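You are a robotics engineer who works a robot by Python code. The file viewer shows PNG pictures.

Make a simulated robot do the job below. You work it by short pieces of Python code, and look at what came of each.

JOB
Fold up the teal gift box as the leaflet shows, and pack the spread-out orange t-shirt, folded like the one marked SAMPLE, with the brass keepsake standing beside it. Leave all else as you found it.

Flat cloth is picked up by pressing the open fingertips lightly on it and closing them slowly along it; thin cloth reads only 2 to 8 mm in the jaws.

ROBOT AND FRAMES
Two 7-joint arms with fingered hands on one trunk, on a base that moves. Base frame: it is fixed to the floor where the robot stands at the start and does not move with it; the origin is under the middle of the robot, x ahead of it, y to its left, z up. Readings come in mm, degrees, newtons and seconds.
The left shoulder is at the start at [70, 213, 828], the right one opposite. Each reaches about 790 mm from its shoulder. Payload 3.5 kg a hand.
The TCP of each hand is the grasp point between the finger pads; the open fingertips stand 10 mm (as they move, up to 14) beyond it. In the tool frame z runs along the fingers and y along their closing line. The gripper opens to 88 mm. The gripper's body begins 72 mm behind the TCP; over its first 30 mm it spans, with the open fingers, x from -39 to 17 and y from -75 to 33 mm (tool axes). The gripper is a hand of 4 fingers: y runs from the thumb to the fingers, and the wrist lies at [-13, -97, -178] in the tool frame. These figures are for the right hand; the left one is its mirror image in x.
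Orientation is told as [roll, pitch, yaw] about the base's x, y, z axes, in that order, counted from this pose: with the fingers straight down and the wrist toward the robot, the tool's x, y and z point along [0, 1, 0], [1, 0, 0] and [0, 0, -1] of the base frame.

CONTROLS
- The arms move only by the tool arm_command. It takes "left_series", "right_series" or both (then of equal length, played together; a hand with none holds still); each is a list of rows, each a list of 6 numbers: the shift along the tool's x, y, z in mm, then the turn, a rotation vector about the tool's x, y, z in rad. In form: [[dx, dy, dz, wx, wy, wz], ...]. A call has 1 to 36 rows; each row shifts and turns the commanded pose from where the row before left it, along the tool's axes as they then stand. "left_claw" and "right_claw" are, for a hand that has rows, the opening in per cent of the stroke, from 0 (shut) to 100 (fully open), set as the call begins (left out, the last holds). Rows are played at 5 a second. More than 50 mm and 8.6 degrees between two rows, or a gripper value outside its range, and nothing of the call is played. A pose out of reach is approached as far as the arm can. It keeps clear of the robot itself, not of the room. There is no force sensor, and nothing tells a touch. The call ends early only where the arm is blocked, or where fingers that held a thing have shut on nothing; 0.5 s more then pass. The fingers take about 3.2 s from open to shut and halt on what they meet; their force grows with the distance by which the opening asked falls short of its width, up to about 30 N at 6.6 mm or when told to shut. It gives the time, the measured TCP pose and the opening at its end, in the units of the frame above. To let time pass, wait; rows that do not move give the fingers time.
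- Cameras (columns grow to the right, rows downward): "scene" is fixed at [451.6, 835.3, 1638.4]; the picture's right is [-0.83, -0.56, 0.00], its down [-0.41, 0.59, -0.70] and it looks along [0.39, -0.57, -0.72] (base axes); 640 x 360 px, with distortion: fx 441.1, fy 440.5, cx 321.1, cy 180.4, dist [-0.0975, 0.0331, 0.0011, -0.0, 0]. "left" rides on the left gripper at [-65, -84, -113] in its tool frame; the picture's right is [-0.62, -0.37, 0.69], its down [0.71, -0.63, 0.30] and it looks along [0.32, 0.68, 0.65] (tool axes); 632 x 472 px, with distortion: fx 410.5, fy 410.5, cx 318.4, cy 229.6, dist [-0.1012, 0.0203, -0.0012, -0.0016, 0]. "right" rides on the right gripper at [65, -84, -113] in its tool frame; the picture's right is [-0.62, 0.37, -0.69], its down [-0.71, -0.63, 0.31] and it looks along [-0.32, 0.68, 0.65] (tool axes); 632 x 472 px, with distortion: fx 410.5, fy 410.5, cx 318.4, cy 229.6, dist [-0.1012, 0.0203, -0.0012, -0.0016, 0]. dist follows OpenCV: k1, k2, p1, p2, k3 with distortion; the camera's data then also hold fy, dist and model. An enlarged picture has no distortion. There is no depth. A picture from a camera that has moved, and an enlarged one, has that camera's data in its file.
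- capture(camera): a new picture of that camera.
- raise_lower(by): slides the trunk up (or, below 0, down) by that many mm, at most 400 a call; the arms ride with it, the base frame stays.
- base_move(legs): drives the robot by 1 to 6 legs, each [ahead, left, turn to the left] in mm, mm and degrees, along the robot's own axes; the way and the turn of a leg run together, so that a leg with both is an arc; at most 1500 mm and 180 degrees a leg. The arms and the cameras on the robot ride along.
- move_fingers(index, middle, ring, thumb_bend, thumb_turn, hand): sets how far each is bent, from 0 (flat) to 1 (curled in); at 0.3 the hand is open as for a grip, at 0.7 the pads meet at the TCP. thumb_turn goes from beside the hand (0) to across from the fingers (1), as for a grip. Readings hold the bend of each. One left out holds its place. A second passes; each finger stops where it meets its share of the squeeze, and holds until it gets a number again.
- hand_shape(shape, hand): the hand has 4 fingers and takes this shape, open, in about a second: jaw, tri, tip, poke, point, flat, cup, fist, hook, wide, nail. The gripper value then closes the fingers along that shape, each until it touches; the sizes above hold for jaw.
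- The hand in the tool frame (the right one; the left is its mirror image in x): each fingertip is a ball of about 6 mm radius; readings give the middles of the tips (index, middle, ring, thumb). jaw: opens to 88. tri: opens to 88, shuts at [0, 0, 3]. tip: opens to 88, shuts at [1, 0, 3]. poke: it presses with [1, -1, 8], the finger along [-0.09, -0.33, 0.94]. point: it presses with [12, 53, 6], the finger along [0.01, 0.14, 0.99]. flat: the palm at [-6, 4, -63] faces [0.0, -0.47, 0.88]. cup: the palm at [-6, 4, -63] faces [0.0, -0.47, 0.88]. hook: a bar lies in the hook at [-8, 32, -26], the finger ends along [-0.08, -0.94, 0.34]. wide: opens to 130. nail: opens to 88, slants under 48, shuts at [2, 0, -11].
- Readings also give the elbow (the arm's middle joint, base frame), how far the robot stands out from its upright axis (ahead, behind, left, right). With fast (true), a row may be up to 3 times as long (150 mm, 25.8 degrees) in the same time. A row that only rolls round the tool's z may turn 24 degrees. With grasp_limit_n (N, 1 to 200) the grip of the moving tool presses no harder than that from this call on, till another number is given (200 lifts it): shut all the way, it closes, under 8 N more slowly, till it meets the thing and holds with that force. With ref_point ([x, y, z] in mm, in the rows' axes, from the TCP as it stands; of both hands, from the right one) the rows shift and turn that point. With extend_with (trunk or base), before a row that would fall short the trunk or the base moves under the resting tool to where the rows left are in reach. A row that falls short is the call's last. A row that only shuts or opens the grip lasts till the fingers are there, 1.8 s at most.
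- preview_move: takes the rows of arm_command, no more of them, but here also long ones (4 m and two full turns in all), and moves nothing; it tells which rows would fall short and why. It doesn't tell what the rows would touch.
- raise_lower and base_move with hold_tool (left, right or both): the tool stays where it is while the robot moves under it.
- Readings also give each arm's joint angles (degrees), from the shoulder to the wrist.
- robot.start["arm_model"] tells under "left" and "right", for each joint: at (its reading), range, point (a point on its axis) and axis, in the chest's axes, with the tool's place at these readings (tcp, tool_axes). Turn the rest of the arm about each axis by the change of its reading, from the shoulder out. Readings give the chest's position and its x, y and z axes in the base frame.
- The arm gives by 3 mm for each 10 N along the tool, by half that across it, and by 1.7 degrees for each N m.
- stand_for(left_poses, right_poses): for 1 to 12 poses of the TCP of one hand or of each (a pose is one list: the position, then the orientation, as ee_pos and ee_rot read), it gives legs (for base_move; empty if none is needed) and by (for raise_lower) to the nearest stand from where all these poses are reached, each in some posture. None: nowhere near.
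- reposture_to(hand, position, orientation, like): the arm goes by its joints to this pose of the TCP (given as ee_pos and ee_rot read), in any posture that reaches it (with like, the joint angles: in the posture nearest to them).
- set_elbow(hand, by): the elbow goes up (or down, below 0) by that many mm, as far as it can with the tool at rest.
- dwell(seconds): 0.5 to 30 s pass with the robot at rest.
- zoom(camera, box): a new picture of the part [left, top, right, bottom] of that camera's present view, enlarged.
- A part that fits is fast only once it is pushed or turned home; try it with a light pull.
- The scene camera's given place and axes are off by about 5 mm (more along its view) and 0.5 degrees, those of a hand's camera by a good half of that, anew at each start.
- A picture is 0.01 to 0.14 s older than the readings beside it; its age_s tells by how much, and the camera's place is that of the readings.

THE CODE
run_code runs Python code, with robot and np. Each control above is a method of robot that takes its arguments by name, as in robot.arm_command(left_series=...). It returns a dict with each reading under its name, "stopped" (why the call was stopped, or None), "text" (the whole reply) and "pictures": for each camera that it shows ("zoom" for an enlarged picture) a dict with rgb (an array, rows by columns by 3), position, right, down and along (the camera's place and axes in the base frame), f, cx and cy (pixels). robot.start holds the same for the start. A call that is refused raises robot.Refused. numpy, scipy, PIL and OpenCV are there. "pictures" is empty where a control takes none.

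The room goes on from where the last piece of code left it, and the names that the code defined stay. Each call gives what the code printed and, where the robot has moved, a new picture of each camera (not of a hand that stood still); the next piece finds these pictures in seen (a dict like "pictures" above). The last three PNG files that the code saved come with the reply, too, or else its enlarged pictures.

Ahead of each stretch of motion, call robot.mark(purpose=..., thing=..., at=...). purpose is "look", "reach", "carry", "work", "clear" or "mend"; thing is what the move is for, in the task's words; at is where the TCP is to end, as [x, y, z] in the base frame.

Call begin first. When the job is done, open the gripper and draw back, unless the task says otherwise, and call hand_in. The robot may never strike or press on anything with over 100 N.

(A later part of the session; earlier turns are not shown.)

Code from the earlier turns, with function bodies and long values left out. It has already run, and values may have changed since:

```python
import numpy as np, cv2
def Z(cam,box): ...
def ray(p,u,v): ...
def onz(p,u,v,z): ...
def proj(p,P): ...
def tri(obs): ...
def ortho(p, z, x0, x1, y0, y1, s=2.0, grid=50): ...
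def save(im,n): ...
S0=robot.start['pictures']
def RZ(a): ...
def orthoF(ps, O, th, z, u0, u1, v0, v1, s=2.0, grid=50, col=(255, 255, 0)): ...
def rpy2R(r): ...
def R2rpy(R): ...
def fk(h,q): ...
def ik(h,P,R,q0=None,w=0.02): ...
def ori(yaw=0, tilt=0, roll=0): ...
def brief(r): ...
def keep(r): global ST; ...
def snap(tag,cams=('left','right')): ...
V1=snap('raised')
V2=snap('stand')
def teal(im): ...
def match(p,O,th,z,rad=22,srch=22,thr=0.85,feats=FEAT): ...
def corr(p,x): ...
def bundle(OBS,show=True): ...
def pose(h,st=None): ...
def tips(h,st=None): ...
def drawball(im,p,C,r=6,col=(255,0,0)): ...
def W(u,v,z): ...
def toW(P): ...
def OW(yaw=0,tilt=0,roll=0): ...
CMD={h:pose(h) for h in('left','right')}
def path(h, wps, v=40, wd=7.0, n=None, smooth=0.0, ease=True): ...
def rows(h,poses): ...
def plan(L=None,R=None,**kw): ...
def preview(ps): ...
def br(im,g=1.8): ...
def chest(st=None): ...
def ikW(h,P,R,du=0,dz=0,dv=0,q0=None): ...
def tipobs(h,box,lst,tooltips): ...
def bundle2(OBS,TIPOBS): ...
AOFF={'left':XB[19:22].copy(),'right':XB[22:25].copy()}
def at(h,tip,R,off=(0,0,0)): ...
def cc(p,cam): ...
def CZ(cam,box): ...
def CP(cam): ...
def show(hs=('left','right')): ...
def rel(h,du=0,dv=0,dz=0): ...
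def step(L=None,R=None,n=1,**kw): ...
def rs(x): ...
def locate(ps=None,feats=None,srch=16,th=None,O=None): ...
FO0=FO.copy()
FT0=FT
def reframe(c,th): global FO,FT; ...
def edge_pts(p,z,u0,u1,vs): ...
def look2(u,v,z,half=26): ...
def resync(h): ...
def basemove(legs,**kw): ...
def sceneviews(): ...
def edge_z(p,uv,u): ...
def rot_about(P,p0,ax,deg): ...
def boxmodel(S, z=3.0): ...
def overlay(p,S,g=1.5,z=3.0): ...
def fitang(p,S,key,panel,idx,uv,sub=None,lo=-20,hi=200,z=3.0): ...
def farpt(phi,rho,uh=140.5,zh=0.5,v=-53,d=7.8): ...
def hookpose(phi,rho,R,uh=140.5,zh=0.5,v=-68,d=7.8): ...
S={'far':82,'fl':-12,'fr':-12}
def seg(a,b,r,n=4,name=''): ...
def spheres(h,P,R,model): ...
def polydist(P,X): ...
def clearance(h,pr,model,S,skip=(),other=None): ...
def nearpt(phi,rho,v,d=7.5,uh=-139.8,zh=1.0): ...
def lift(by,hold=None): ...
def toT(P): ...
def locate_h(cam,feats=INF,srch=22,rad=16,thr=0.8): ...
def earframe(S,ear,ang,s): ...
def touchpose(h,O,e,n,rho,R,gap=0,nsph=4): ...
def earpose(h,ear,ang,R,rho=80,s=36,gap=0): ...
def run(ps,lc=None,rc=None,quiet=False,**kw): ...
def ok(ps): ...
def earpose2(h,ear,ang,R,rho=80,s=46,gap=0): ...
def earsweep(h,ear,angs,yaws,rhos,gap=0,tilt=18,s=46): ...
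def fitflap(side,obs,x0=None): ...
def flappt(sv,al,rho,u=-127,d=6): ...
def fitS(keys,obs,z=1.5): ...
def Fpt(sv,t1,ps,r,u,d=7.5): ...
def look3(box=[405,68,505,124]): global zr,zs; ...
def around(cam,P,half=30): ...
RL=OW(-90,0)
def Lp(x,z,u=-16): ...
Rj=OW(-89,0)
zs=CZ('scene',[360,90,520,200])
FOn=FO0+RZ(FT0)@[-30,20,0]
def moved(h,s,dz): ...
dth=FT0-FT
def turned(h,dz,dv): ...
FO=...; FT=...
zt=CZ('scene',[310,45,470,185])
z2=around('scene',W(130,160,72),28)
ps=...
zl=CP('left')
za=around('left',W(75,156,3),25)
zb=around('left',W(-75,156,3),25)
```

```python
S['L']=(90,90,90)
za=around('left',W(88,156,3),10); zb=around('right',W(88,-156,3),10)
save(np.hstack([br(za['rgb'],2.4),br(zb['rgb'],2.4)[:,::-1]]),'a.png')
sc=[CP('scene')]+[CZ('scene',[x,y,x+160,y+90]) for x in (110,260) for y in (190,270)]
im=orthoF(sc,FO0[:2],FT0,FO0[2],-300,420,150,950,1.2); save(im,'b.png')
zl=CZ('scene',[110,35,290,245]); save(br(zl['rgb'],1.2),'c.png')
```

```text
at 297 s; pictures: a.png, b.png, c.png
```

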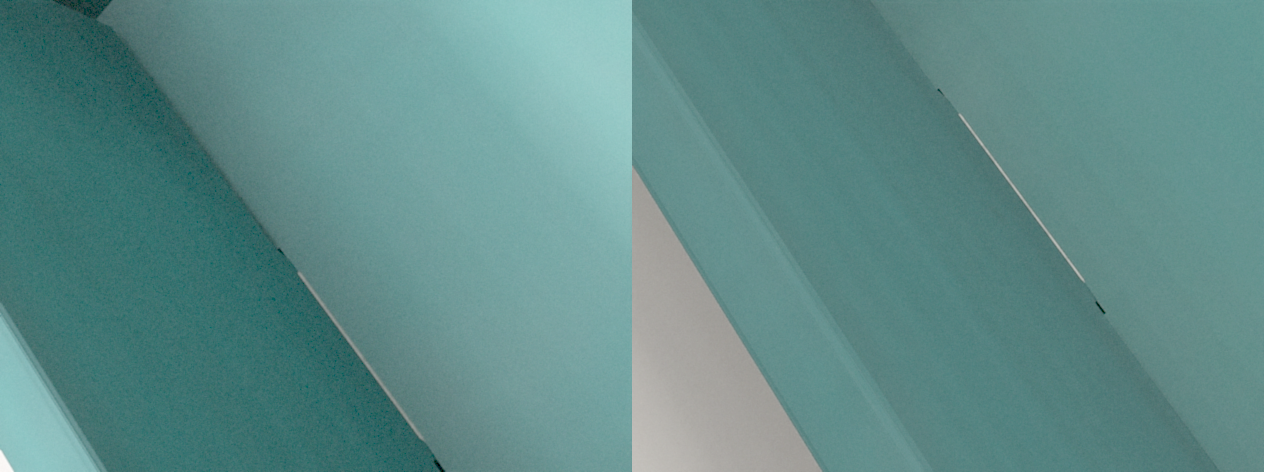

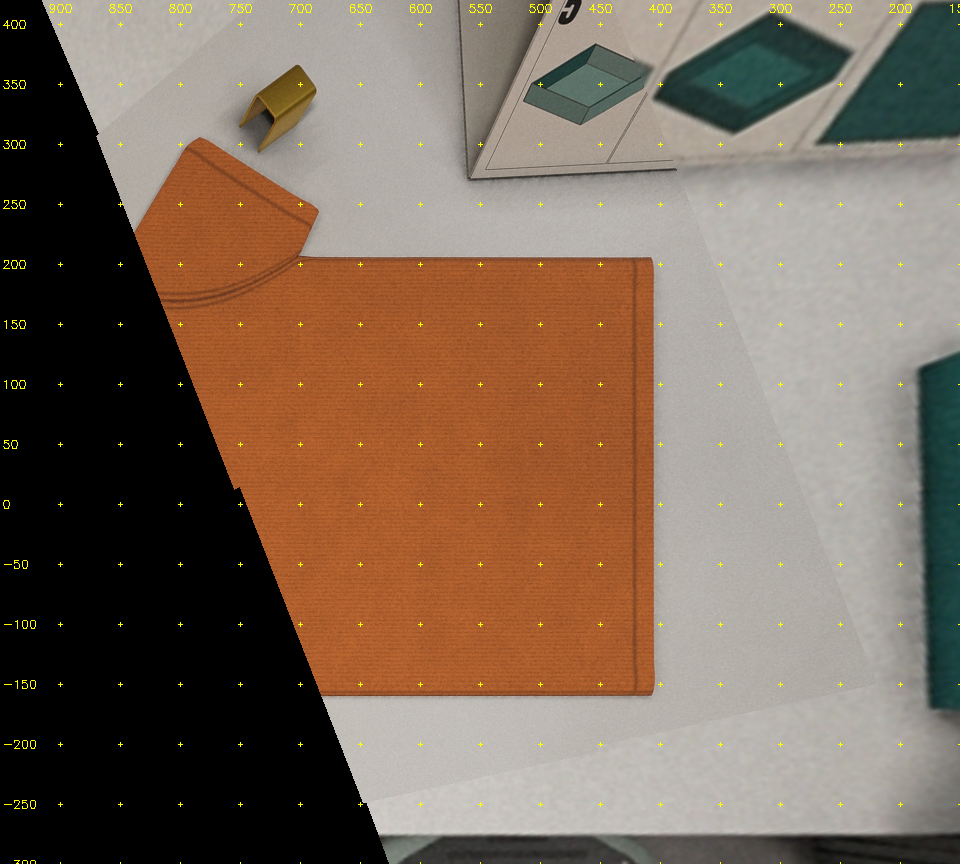

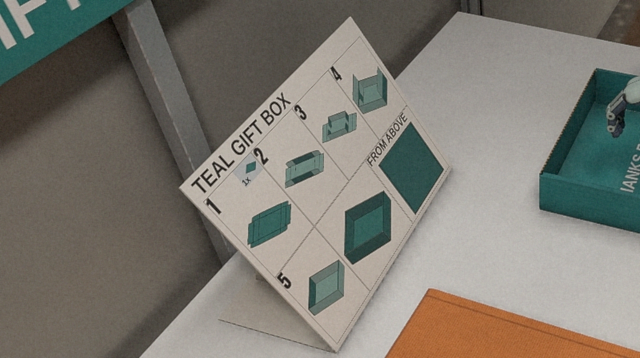

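```python
BO,BT=FO.copy(),FT
FO,FT=FO0.copy(),FT0
print('box in T',toT(BO).round(1)); c,A=chest(); cT=toW(c); print(cT)
def tryk(cu,cv,cz,poses):
    for h,p,R in poses:
        q,e,el,wr=ikW(h,*at(h,p,R),du=cu-cT[0],dv=cv-cT[1],dz=cz-c[2],q0=[95,10,20,80,0,10,0])
        print('  ',h,p,q,e,'elbow',el)
far=[('right',(175,425,5),OW(0,0)),('left',(262,765,5),OW(-30,0)),('right',(125,425,80),OW(0,0)),('left',(125,765,150),OW(0,0)),('right',(70,425,15),OW(0,0)),('left',(-15,765,15),OW(0,0)),('left',(0,760,260),OW(45,0))]
near=[('right',(-130,425,5),OW(0,0)),('left',(-215,765,5),OW(30,0)),('left',(-80,765,150),OW(0,0)),('right',(-25,425,15),OW(0,0)),('left',(60,765,15),OW(0,0))]
for cu,cz in[(-450,1180),(-470,1140),(-430,1220)]:
    print(cu,cz); tryk(cu,600,cz,far)
for cu,cz in[(-470,1180),(-560,1180),(-560,1220)]:
    print(cu,cz); tryk(cu,600,cz,near)
```

```text
box in T [-29.9  16.9   0. ]
[-533.23755563  184.23162638  436.3       ]
-450 1180
   right (175, 425, 5) [105.   5.  12.  76.  10.   9.  -7.] 0.0 elbow [-88. 371. 426.]
   left (262, 765, 5) [ 75.   3.  28.  11.  -0. -35. -48.] 9.7 elbow [-104.  819.  279.]
   right (125, 425, 80) [123.   7.  12.  99.  12.  13.  -5.] 0.0 elbow [-117.  358.  511.]
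   left (125, 765, 150) [132.   6.  15. 101.  15.   6.  -3.] 0.0 elbow [-145.  838.  552.]
   right (70, 425, 15) [115.   8.  12. 106.  12.  28.  -4.] 0.0 elbow [-102.  356.  475.]
   left (-15, 765, 15) [115.   5.  15. 122.  18.  44.   4.] 0.0 elbow [-104.  835.  475.]
   left (0, 760, 260) [158.  -5.  32. 122.  46. -18.  53.] 0.0 elbow [-249.  775.  640.]
-470 1140
   right (175, 425, 5) [109.   5.  12.  75.  10.   3.  -7.] 0.0 elbow [-112.  372.  407.]
   left (262, 765, 5) [ 80.   3.  26.  11.  -0. -38. -45.] 15.9 elbow [-118.  819.  259.]
   right (125, 425, 80) [127.   7.  13.  96.  13.   6.  -5.] 0.0 elbow [-148.  359.  491.]
   left (125, 765, 150) [135.   6.  15.  97.  16.  -1.  -4.] 0.0 elbow [-175.  836.  526.]
   right (70, 425, 15) [121.   8.  12. 106.  13.  21.  -4.] 0.0 elbow [-134.  356.  464.]
   left (-15, 765, 15) [123.   6.  15. 123.  17.  36.   4.] 0.0 elbow [-141.  836.  474.]
   left (0, 760, 260) [160.  -3.  31. 115.  48. -24.  45.] 0.0 elbow [-279.  781.  605.]
-430 1220
   right (175, 425, 5) [100.   5.  12.  77.   9.  14.  -7.] 0.0 elbow [-65. 370. 440.]
   left (262, 765, 5) [ 71.   4.  31.  11.  -0. -31. -51.] 6.3 elbow [-92. 820. 299.]
   right (125, 425, 80) [117.   7.  12. 101.  12.  20.  -5.] 0.0 elbow [-86. 358. 527.]
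   left (125, 765, 150) [127.   6.  15. 105.  15.  14.  -3.] 0.0 elbow [-112.  838.  574.]
   right (70, 425, 15) [108.   7.  12. 106.  11.  34.  -4.] 0.0 elbow [-72. 357. 482.]
   left (-15, 765, 15) [106.   6.  15. 120.  18.  50.   3.] 0.0 elbow [-73. 837. 472.]
   left (0, 760, 260) [154.  -7.  32. 128.  44. -11.  60.] 0.0 elbow [-214.  762.  669.]
-470 1180
   right (-130, 425, 5) [110.   0.  14. 139.  32.  64.  25.] 0.1 elbow [-113.  396.  450.]
   left (-215, 765, 5) [ 94. -21.  30. 142.  82.  36. 108.] 23.8 elbow [-131.  696.  373.]
   left (-80, 765, 150) [108.  41.  72. 142.  82.  32.  10.] 7.7 elbow [-174.  988.  446.]
   right (-25, 425, 15) [117.   8.  12. 122.  14.  42.   0.] 0.0 elbow [-126.  355.  485.]
   left (60, 765, 15) [112.   5.  14. 102.  13.  26.  -3.] 0.0 elbow [-121.  835.  464.]
-560 1180
   right (-130, 425, 5) [115.   8.  12. 124.  15.  45.   1.] 0.0 elbow [-212.  356.  474.]
   left (-215, 765, 5) [107. -21.  23. 132.  58.  35.  84.] 0.0 elbow [-225.  699.  432.]
   left (-80, 765, 150) [140.   7.  16. 125.  18.  20.   3.] 0.0 elbow [-285.  844.  587.]
   right (-25, 425, 15) [114.   7.  12. 103.  11.  25.  -5.] 0.0 elbow [-211.  357.  472.]
   left (60, 765, 15) [105.   3.  13.  77.  11.   9.  -6.] 0.0 elbow [-201.  823.  428.]
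-560 1220
   right (-130, 425, 5) [107.   8.  12. 118.  13.  48.  -2.] 0.0 elbow [-201.  355.  474.]
   left (-215, 765, 5) [ 98. -21.  19. 124.  59.  37.  83.] 0.0 elbow [-219.  701.  430.]
   left (-80, 765, 150) [133.   6.  15. 123.  17.  26.   2.] 0.0 elbow [-259.  841.  597.]
   right (-25, 425, 15) [107.   7.  12.  98.  10.  28.  -6.] 0.0 elbow [-201.  360.  475.]
   left (60, 765, 15) [98.  2. 13. 71. 10. 10. -7.] 0.0 elbow [-197.  820.  431.]
at 297 s; pictures: none, as the robot has not moved
```

```python
print(type(S0),type(V1),type(V2))
def getp(X):
    if isinstance(X,dict) and 'rgb' in X: return {'x':X}
    if isinstance(X,dict): return X
    return {str(i):x for i,x in enumerate(X)}
ims=[]
for nm,X in(('S0',S0),('V1',V1),('V2',V2)):
    for k,p_ in getp(X).items():
        if isinstance(p_,dict) and 'rgb' in p_:
            print(nm,k,p_['rgb'].shape,toW(np.array(p_['position'])).round())
            if p_['rgb'].shape[0]==472: ims.append(br(p_['rgb'],1.4))
while len(ims)%2: ims.append(np.zeros_like(ims[0]))
save(np.vstack([np.hstack(ims[i:i+2]) for i in range(0,min(len(ims),6),2)]),'a.png')
zc=CZ('scene',[420,180,640,360]); save(br(zc['rgb'],1.8),'b.png')
```

```text
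<class 'dict'> <class 'dict'> <class 'dict'>
S0 scene (360, 640, 3) [-197. 1025.  836.]
S0 right (472, 632, 3) [-474.   12.  257.]
S0 left (472, 632, 3) [-451.  317.  292.]
V1 left (472, 632, 3) [-451.  316.  622.]
V1 right (472, 632, 3) [-473.   12.  586.]
V2 left (472, 632, 3) [-158.  155.  622.]
V2 right (472, 632, 3) [-112. -147.  587.]
at 297 s; pictures: a.png, b.png
```

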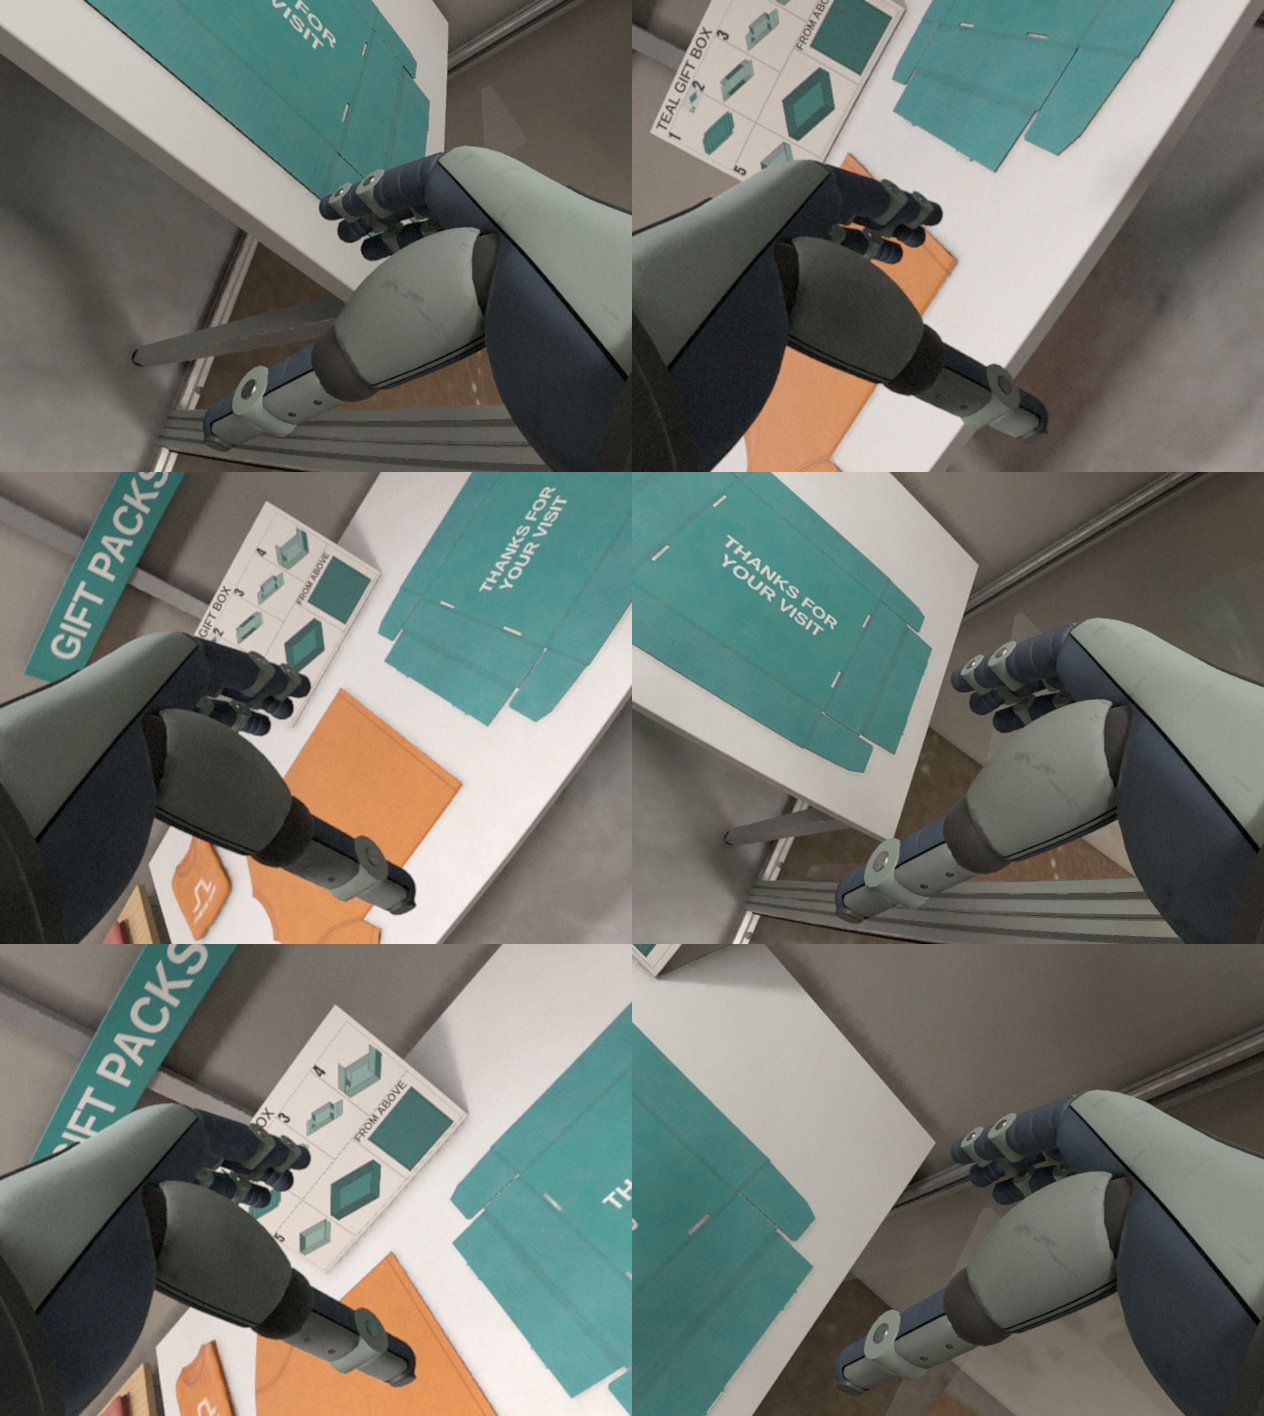

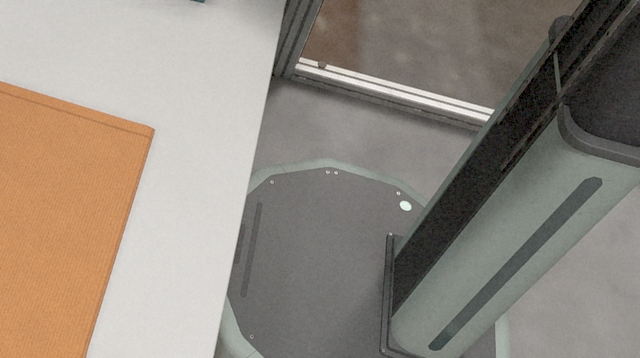

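```python
robot.mark(purpose='reach',thing='orange t-shirt',at=W(65,555,168).tolist())
c0,A0=chest(); d=A0.T@(W(-432,600,0)-[c0[0],c0[1],FO[2]]); dh=np.degrees(FT0-np.arctan2(A0[1,0],A0[0,0]))
r=basemove([[float(d[0]),float(d[1]),float(dh)]]); show()
if not r['stopped']:
    robot.mark(purpose='look',thing='t-shirt marked SAMPLE',at=W(60,760,250).tolist())
    ps=plan(L=[at('left',(60,760,250),OW(45,0))],R=[at('right',(140,410,160),OW(0,0))],v=26,wd=7)
    if ok(ps): r=run(ps)
zl=CP('left'); za=around('left',W(265,1060,10),190); save(br(za['rgb'],1.2),'a.png')
```

```text
stopped None chest in table frame [-430.7  602.5  436.4] 0.13
left tcp [ 67.6 554.8 168.5] err [ 0.3 -2.4 -1.5] rot err [ 0.2  0.3 -0.2] gap 54.7 q [115. -10.  53.  95.  56.  14.  14.]
   tips [[101.6, 550.2, 163.7], [100.5, 562.9, 165.2], [102.0, 577.0, 168.7], [33.8, 555.6, 166.7]] tool [[-4.3, 34.1, 4.6], [8.4, 32.9, 3.2], [22.5, 34.3, -0.3], [0.5, -33.8, 2.0]]
right tcp [ 64.9 291.6 170.8] err [-0.9 -0.6  0.8] rot err [ 0.1 -0.3 -0.3] gap 54.7 q [139.  38.   3. 117.  11.  17. -33.]
   tips [[97.5, 296.3, 168.1], [98.1, 282.3, 167.5], [98.2, 268.5, 171.0], [31.2, 292.3, 168.7]] tool [[5.0, 32.5, 2.9], [-9.0, 33.2, 3.4], [-22.8, 33.5, -0.1], [0.4, -33.8, 1.9]]
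t 302.2 chest z 1238.4 out [630.0, 260.0, 290.0, 360.0]
left tcp [ 60.5 757.4 249.2] err [ 0.5 -2.6 -0.8] rot err [ 0.1  0.2 -0.2] gap 54.7 q [133.   5.  44. 111.  68.  -3.  47.]
   tips [[87.7, 778.4, 244.6], [77.9, 786.5, 246.0], [68.9, 797.5, 249.5], [36.1, 733.9, 247.3]] tool [[-4.3, 34.1, 4.6], [8.4, 32.9, 3.2], [22.5, 34.3, -0.3], [0.5, -33.8, 2.0]]
right tcp [139.4 408.6 160.8] err [-0.6 -1.4  0.8] rot err [-0.  -0.3 -0.2] gap 54.7 q [125.  18.  20. 102.  20.  14. -14.]
   tips [[171.9, 413.6, 158.1], [172.6, 399.6, 157.6], [172.8, 385.8, 161.1], [105.6, 409.1, 158.7]] tool [[5.0, 32.5, 2.9], [-9.0, 33.2, 3.4], [-22.8, 33.5, -0.1], [0.4, -33.8, 1.9]]
at 302 s; pictures: scene, right, left, a.png
```

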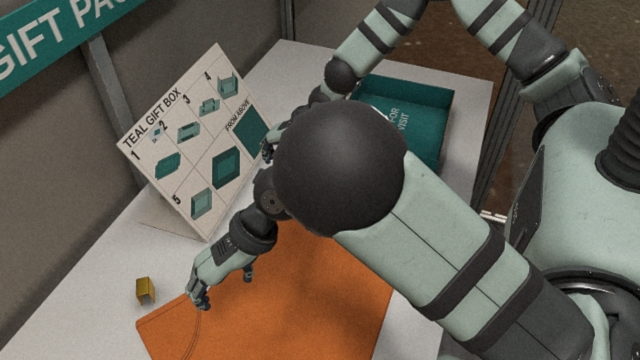

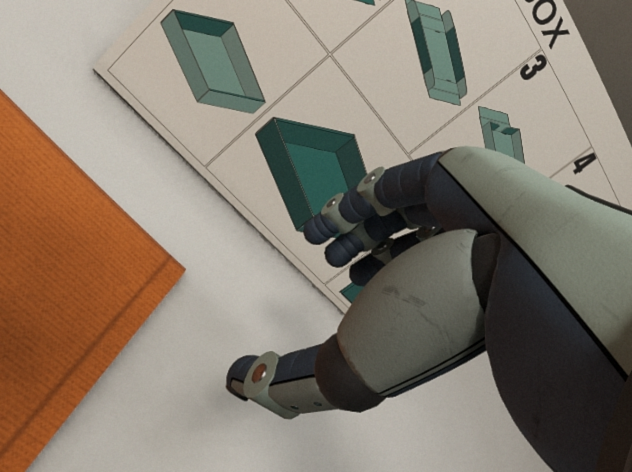

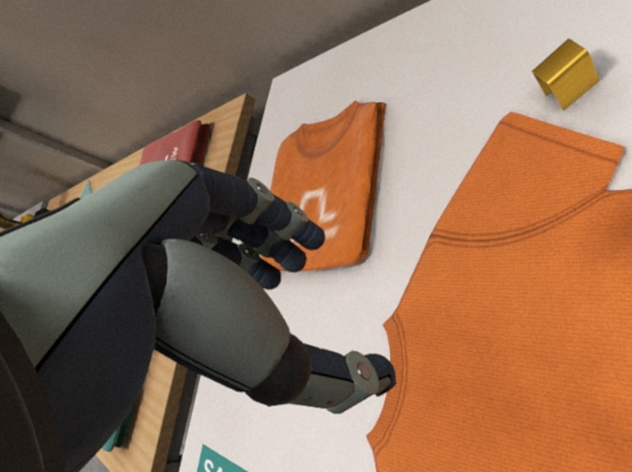

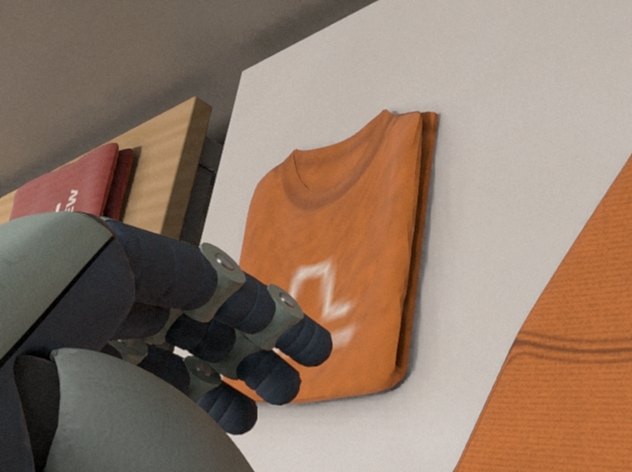

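```python
zs1=CZ('left',[255,85,415,205]); zs2=CZ('left',[255,170,415,290]); zk=CZ('left',[515,25,620,120])
save(np.hstack([br(zs1['rgb'],1.1),br(zs2['rgb'],1.1)]),'a.png')
LV=[zl,za]+[CZ('left',[x,y,x+210,y+157]) for x in (210,420) for y in (0,157,314)]
im=orthoF(LV,FO0[:2],FT0,FO0[2]+3,-150,480,620,1280,1.5); save(im,'b.png')
save(br(zk['rgb'],1.3),'c.png')
```

```text
at 302 s; pictures: a.png, b.png, c.png
```

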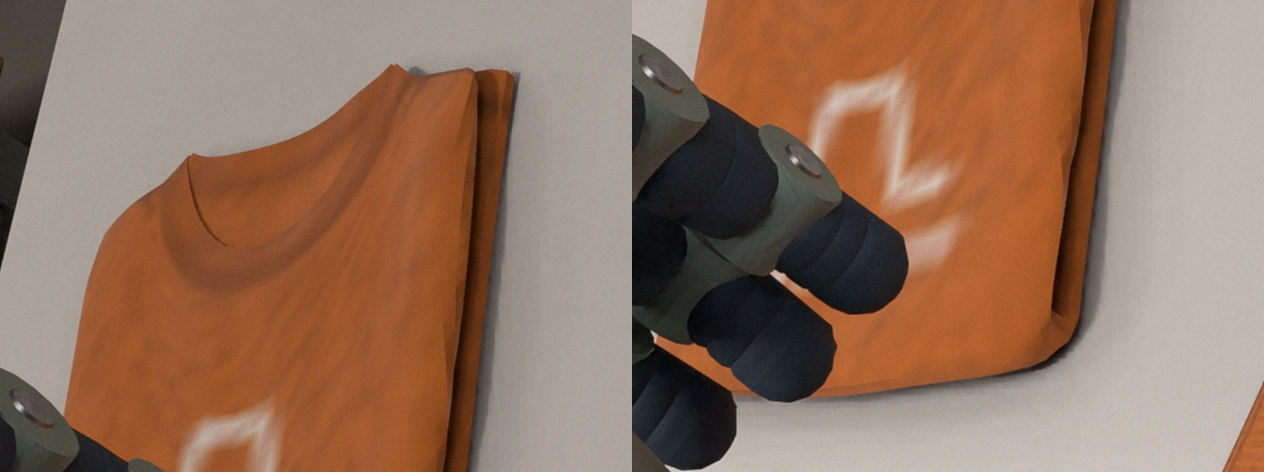

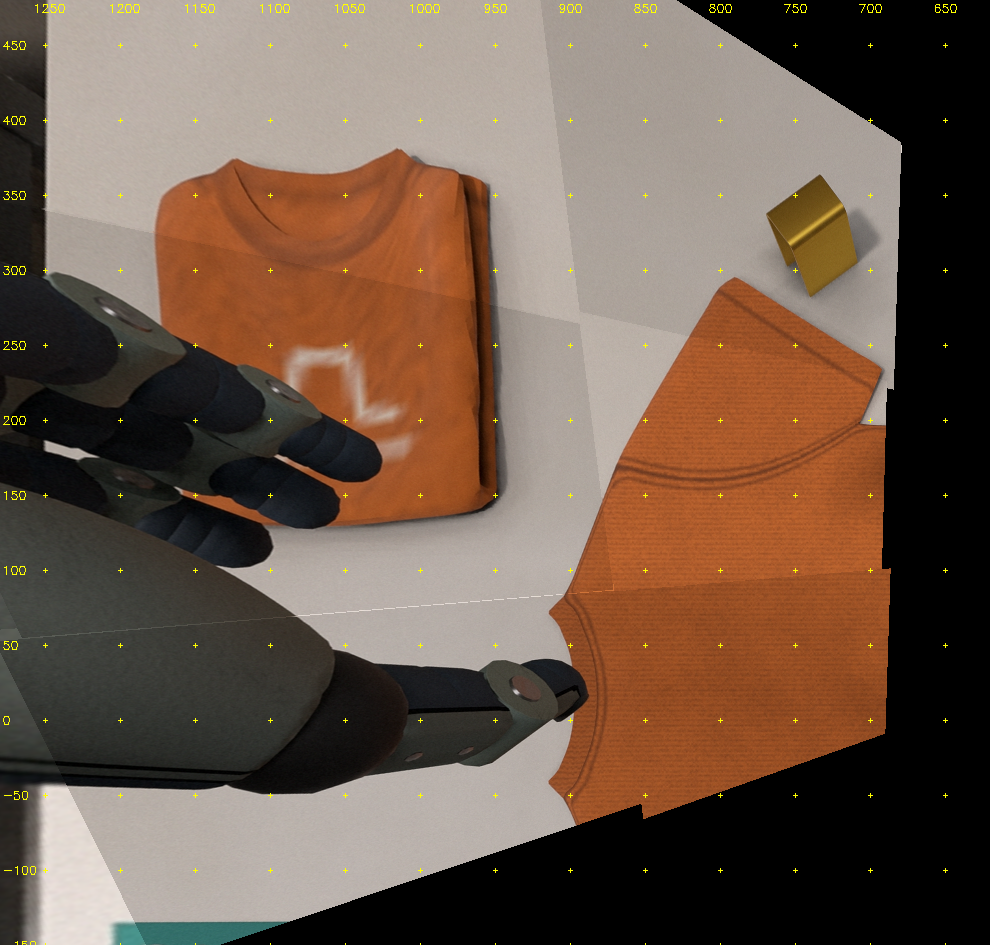

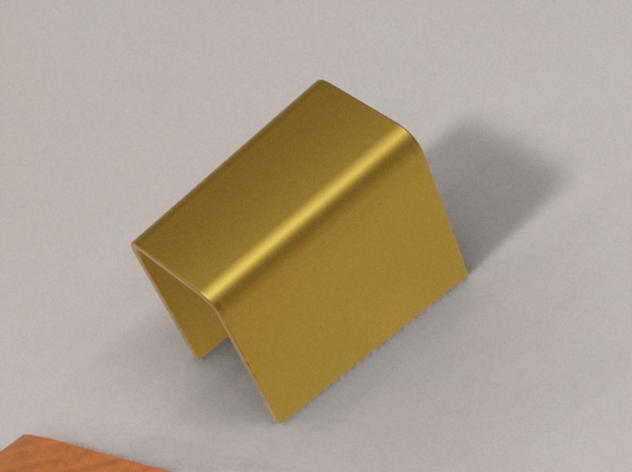

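```python
zr=CP('right'); zq=around('right',W(204,405,2),30); save(br(zq['rgb'],1.3),'c.png')
print('hem corner by right cam',toW(onz(zr,186,269,FO[2]+1)).round(1))
robot.mark(purpose='reach',thing='far side of the orange t-shirt',at=W(235,765,45).tolist())
lift(-85)
ps=plan(L=[at('left',(170,765,120),OW(5,0)),at('left',(232,762,48),OW(-20,-1.5))],R=[at('right',(168,433,45),OW(0,-1.5))],v=22,wd=7,smooth=0.8)
if ok(ps): r=run(ps,lc=42,rc=36)
zl=CP('left'); zr=CP('right')
save(orthoF([zl],FO0[:2],FT0,FO0[2]+2,100,380,600,880,2.5,grid=20),'a.png'); save(orthoF([zr],FO0[:2],FT0,FO0[2]+2,60,300,340,580,2.5,grid=20),'b.png')
```

```text
hem corner by right cam [205.  411.7   1. ]
stopped None [315.3, 372.6, 1154.3]
t 307.1 chest z 1154.2 out [730.0, 260.0, 330.0, 330.0]
left tcp [232.4 763.8  47.1] err [ 0.4  1.8 -0.9] rot err [ 0.3 -0.   0.2] gap 36.5 q [106.  13.  25.  65.  10. -10. -37.]
   tips [[254.0, 750.9, 42.9], [258.8, 763.7, 43.0], [264.0, 777.3, 46.4], [209.5, 771.3, 45.1]] tool [[-4.8, 24.7, 3.5], [8.8, 24.9, 3.5], [23.4, 25.1, 0.1], [-0.7, -24.1, 2.7]]
right tcp [169.  432.1  44.1] err [ 1.  -0.9 -0.9] rot err [-0.2  0.  -0.1] gap 31.4 q [116.  13.  23.  90.  21.   9. -13.]
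   tips [[191.1, 436.7, 39.7], [190.9, 423.1, 39.8], [190.3, 409.4, 43.2], [145.9, 432.1, 42.6]] tool [[4.6, 22.2, 3.8], [-9.0, 22.1, 3.7], [-22.7, 21.4, 0.4], [-0.1, -23.0, 2.1]]
at 307 s; pictures: scene, right, left, c.png, a.png, b.png
```

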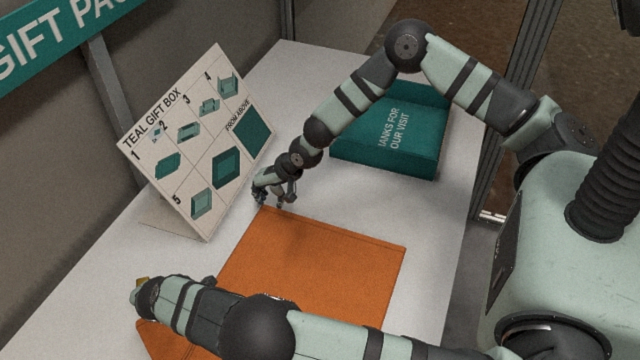

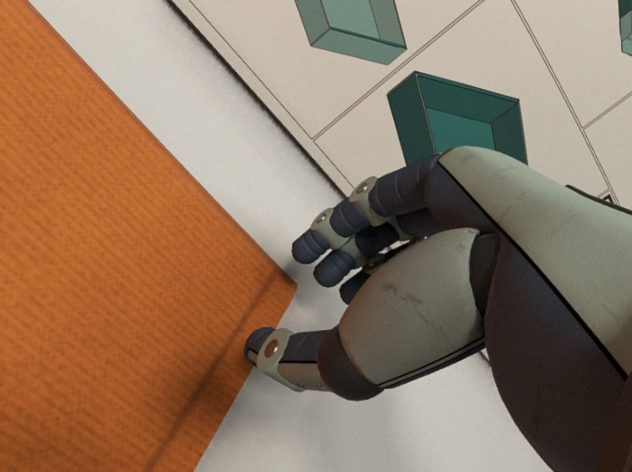

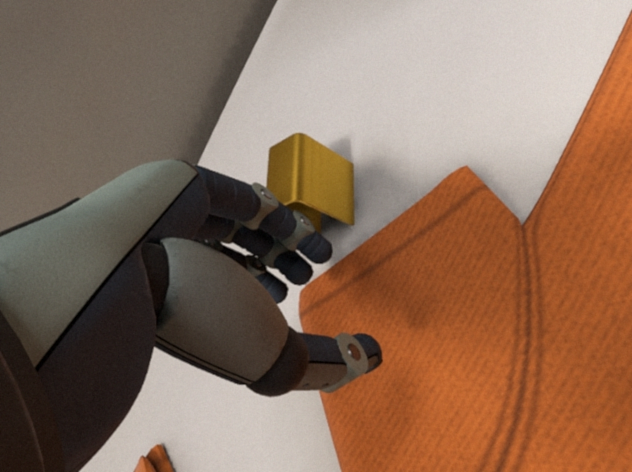

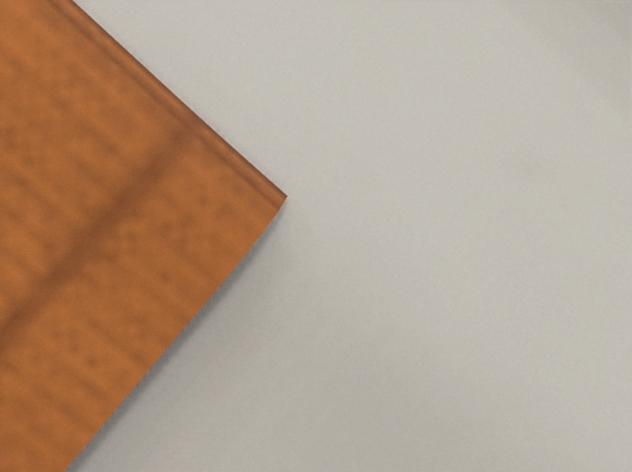

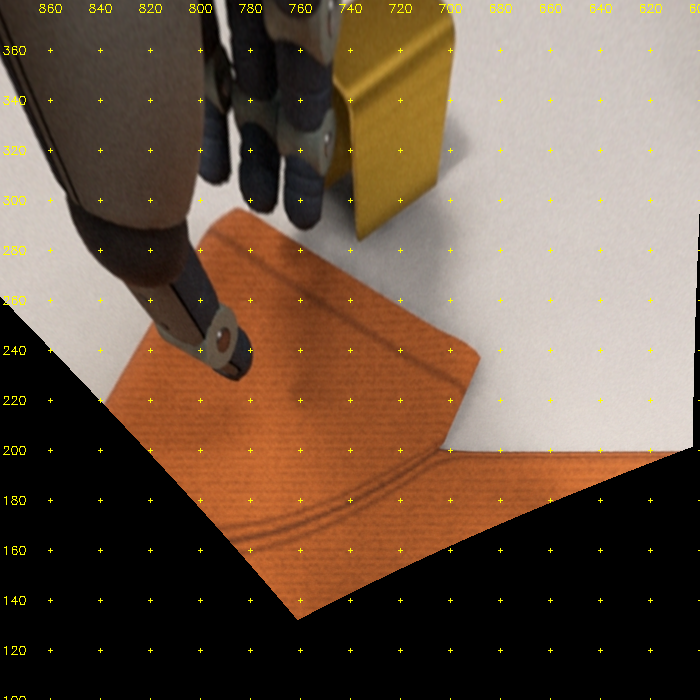

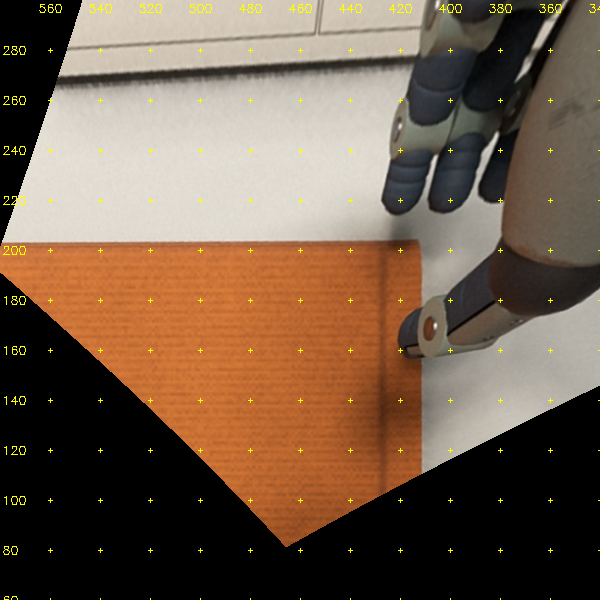

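```python
RLs=OW(-22,-1.5); RR0=OW(0,-1.5)
ps=plan(L=[at('left',(239,757,24),RLs),at('left',(239,757,10),RLs)],R=[at('right',(172.5,439,24),RR0),at('right',(172.5,439,10),RR0)],v=[10,4])
r=run(ps)
save(br(around('left',W(239,757,5),35)['rgb'],1.4),'a.png'); save(br(around('right',W(172,439,5),35)['rgb'],1.4),'b.png')
```

```text
t 309.2 chest z 1154.2 out [740.0, 260.0, 320.0, 320.0]
left tcp [240.1 758.7   9.6] err [ 1.1  1.7 -0.4] rot err [0.3 0.1 0.2] gap 36.5 q [ 98.  10.  25.  56.   6. -12. -39.]
   tips [[261.2, 745.2, 5.4], [266.4, 757.7, 5.4], [272.1, 771.2, 8.9], [217.4, 767.1, 7.6]] tool [[-4.8, 24.7, 3.5], [8.8, 24.9, 3.5], [23.4, 25.1, 0.1], [-0.7, -24.1, 2.7]]
right tcp [173.2 438.1   9.8] err [ 0.7 -0.9 -0.2] rot err [-0.2  0.  -0.1] gap 31.4 q [110.  11.  22.  85.  20.  11. -13.]
   tips [[195.3, 442.6, 5.4], [195.1, 429.0, 5.5], [194.5, 415.3, 8.9], [150.1, 438.0, 8.3]] tool [[4.6, 22.2, 3.8], [-9.0, 22.1, 3.7], [-22.7, 21.4, 0.4], [-0.1, -23.0, 2.1]]
at 309 s; pictures: scene, right, left, a.png, b.png
```

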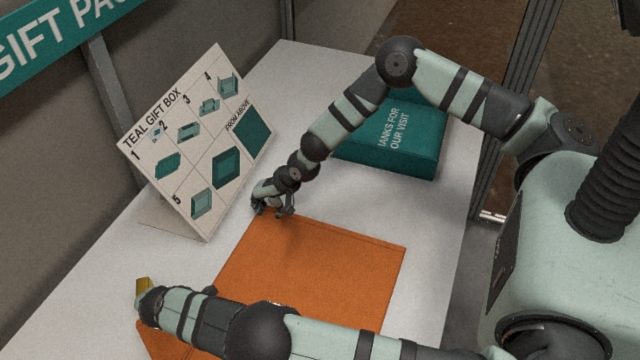

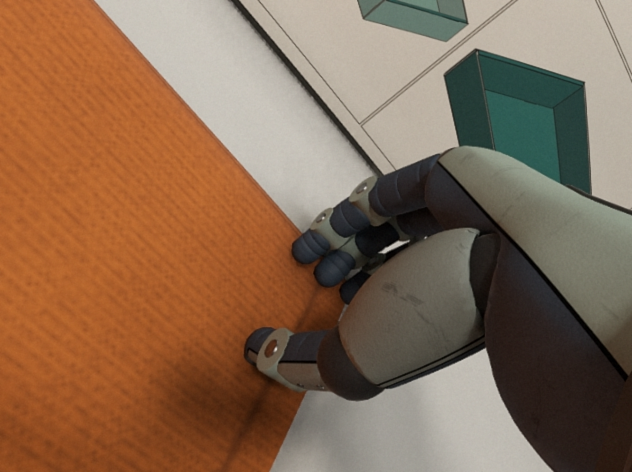

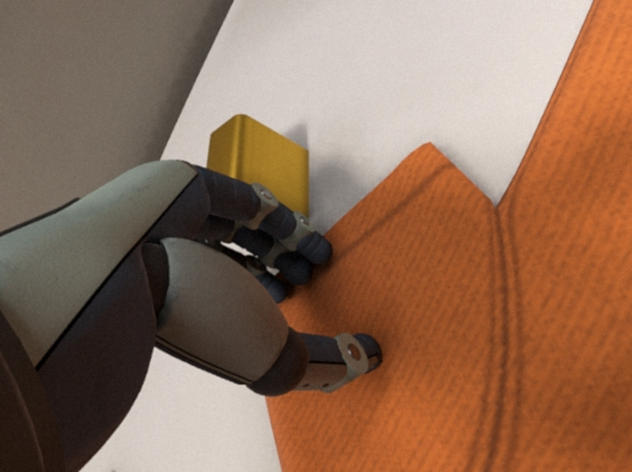

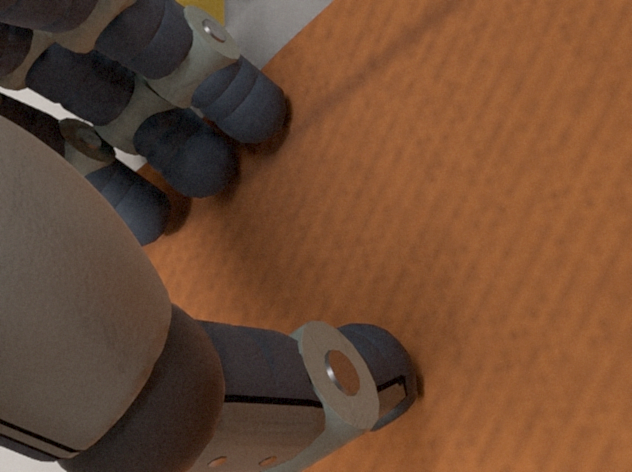

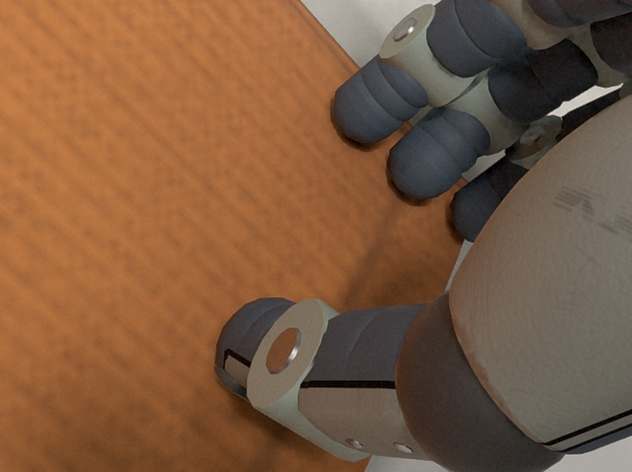

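```python
RLs=OW(-22,2); RR0=OW(0,2)
ps=plan(L=[at('left',(239,757,6),RLs)],R=[at('right',(172.5,439,6),RR0)],n=3)
r=run(ps)
save(br(around('left',W(239,757,5),35)['rgb'],1.4),'a.png'); save(br(around('right',W(172,439,5),35)['rgb'],1.4),'b.png')
```

```text
t 310.3 chest z 1154.3 out [740.0, 260.0, 330.0, 320.0]
left tcp [239.9 758.3   9.7] err [0.9 1.3 3.7] rot err [ 0.1 -0.   0. ] gap 34.9 q [ 98.  12.  25.  59.   4.  -7. -40.]
   tips [[260.2, 744.9, 6.7], [266.8, 757.4, 6.2], [271.9, 770.6, 10.5], [217.4, 766.6, 6.2]] tool [[-4.8, 23.7, 3.8], [9.2, 25.1, 4.4], [23.4, 25.1, 0.1], [-0.7, -24.1, 2.7]]
right tcp [172.6 438.9   8.9] err [ 0.1 -0.1  2.9] rot err [ 0.1 -0.  -0.2] gap 31.7 q [110.  11.  22.  87.  18.  16. -12.]
   tips [[195.0, 443.4, 5.9], [194.8, 429.8, 5.9], [194.0, 416.1, 9.2], [149.7, 438.9, 6.0]] tool [[4.6, 22.2, 3.8], [-9.0, 22.1, 3.7], [-22.7, 21.4, 0.4], [-0.1, -23.0, 2.1]]
at 310 s; pictures: scene, right, left, a.png, b.png
```

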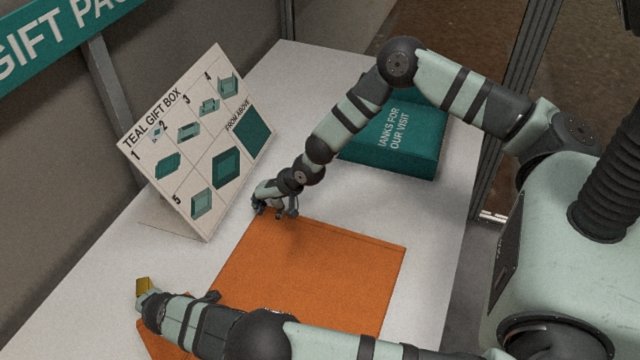

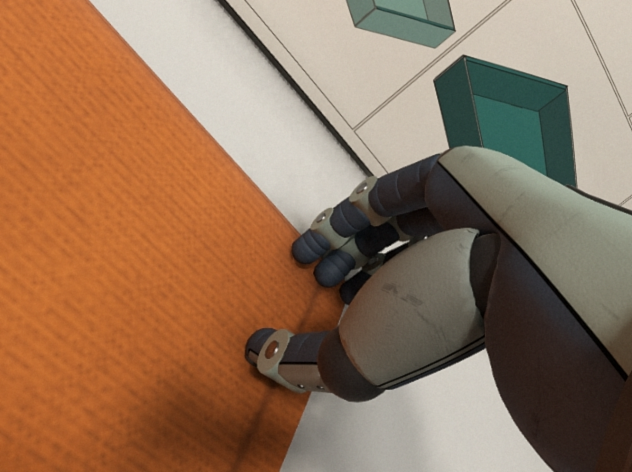

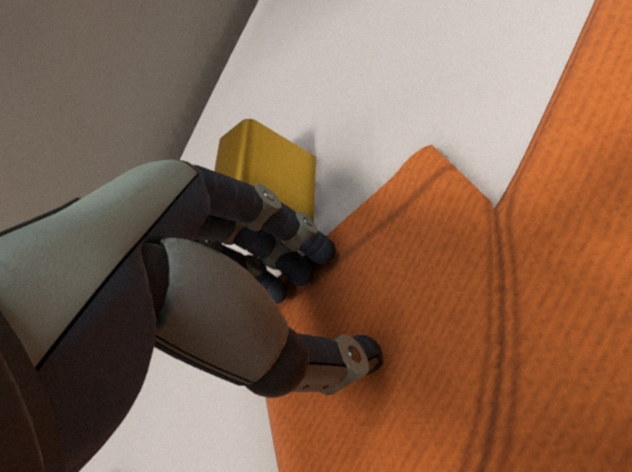

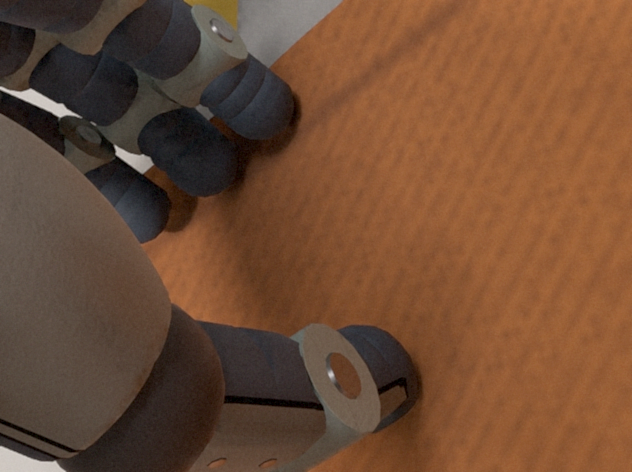

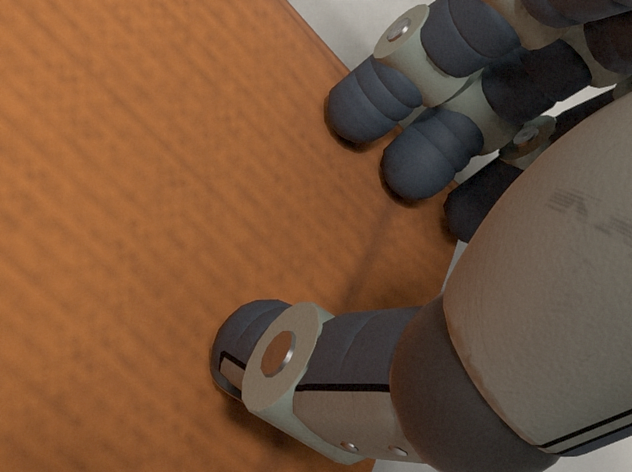

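```python
robot.mark(purpose='work',thing='far side of the orange t-shirt',at=W(226,762,8).tolist())
ps=plan(L=[at('left',(239-13,757+5.2,7.8),RLs)],R=[at('right',(172.5-12,439,7.3),RR0)],n=7,ease=False)
for h in ps: ps[h]+=[ps[h][-1]]*5
r=run(ps,lc=0,rc=0)
save(br(around('left',W(226,762,8),40)['rgb'],1.4),'a.png'); save(br(around('right',W(160,439,8),40)['rgb'],1.4),'b.png')
```

```text
t 312.8 chest z 1152.8 out [700.0, 260.0, 350.0, 320.0]
left tcp [226.5 763.4   9.3] err [0.5 1.2 1.5] rot err [-0. -0.  0.] gap 0.0 q [100.  15.  27.  66.   5.  -3. -42.]
   tips [[226.3, 757.6, 6.7], [231.5, 772.0, 6.9], [234.9, 785.2, 9.2], [221.0, 768.1, 6.3]] tool [[-5.5, 1.9, 2.7], [9.8, 1.3, 2.5], [23.3, -0.4, 0.1], [2.2, -7.0, 2.8]]
right tcp [161.2 439.1   8.9] err [0.7 0.1 1.6] rot err [ 0.1 -0.  -0.2] gap 0.0 q [111.  12.  22.  91.  18.  18. -12.]
   tips [[161.7, 444.8, 6.0], [163.4, 429.0, 6.7], [160.0, 415.6, 7.7], [155.2, 438.4, 6.7]] tool [[5.7, 0.4, 2.9], [-10.1, 2.2, 2.2], [-23.5, -1.2, 1.1], [-0.7, -6.1, 2.0]]
at 313 s; pictures: scene, right, left, a.png, b.png
```

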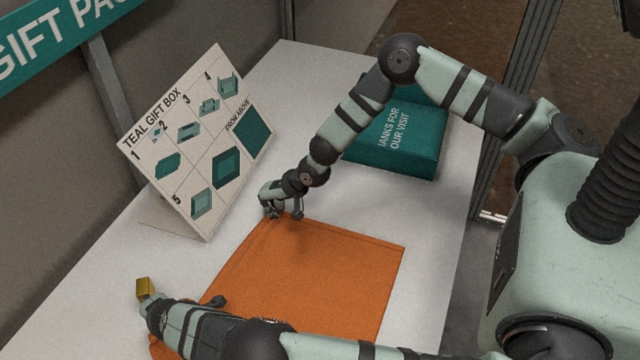

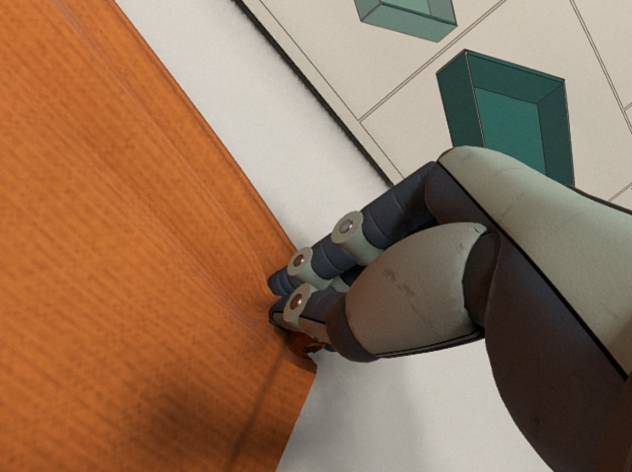

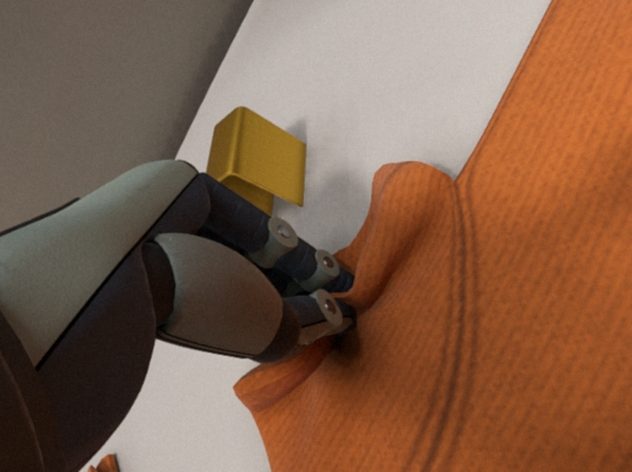

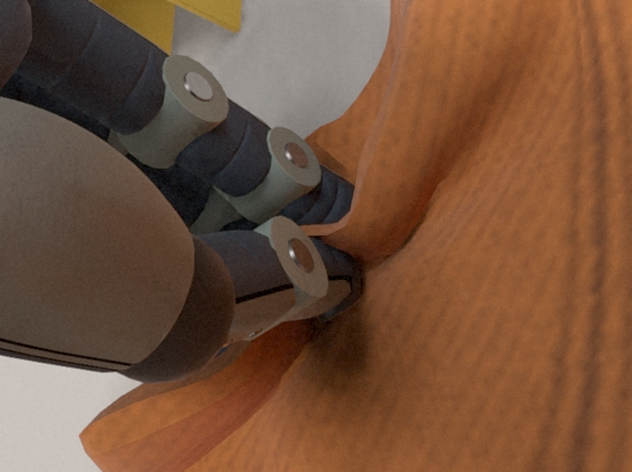

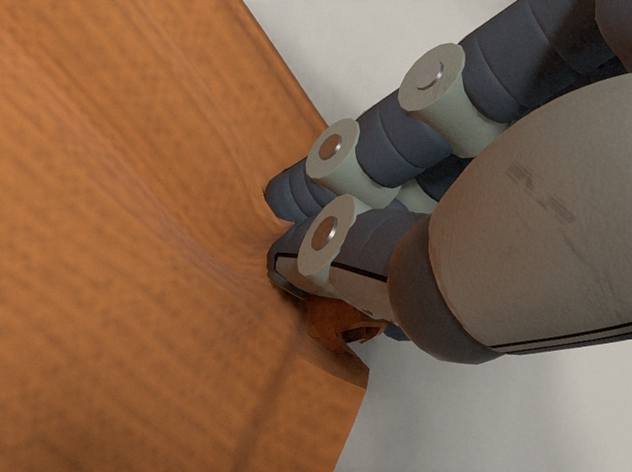

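```python
robot.mark(purpose='work',thing='far side of the orange t-shirt',at=W(24,765,20).tolist())
ps=plan(L=[at('left',(208,763,55),OW(-15,5)),at('left',(165,764,90),OW(-8,10))],R=[at('right',(154,439,28),OW(0,5)),at('right',(138,439,42),OW(0,10))],v=12,smooth=0.8)
if ok(ps): r=run(ps)
def looks():
    global zl,zr,zs
    zl=CP('left'); zr=CP('right'); zs=CZ('scene',[100,170,420,350])
    save(br(zs['rgb'],1.2),'a.png')
looks()
```

```text
t 316.3 chest z 1152.8 out [640.0, 260.0, 380.0, 340.0]
left tcp [165.7 765.1  89. ] err [ 0.7  1.1 -1. ] rot err [0.  0.3 0. ] gap 0.0 q [120.  22.  28. 101.  17.  24. -27.]
   tips [[165.9, 759.6, 85.8], [170.1, 775.2, 85.7], [168.6, 788.2, 88.9], [161.0, 767.6, 85.5]] tool [[-5.4, 0.4, 3.3], [10.6, 2.3, 3.8], [23.3, -0.4, 0.1], [1.8, -5.5, 2.6]]
right tcp [138.8 439.   41.1] err [ 0.8  0.  -0.9] rot err [ 0.1 -0.1  0.1] gap 0.0 q [118.  14.  21. 105.  19.  33. -10.]
   tips [[139.7, 444.7, 38.3], [142.4, 431.1, 39.5], [137.9, 415.5, 39.8], [133.2, 438.3, 38.0]] tool [[5.7, 0.4, 2.9], [-7.9, 3.2, 2.2], [-23.5, -1.2, 1.1], [-0.7, -6.1, 2.0]]
at 317 s; pictures: scene, right, left, a.png
```

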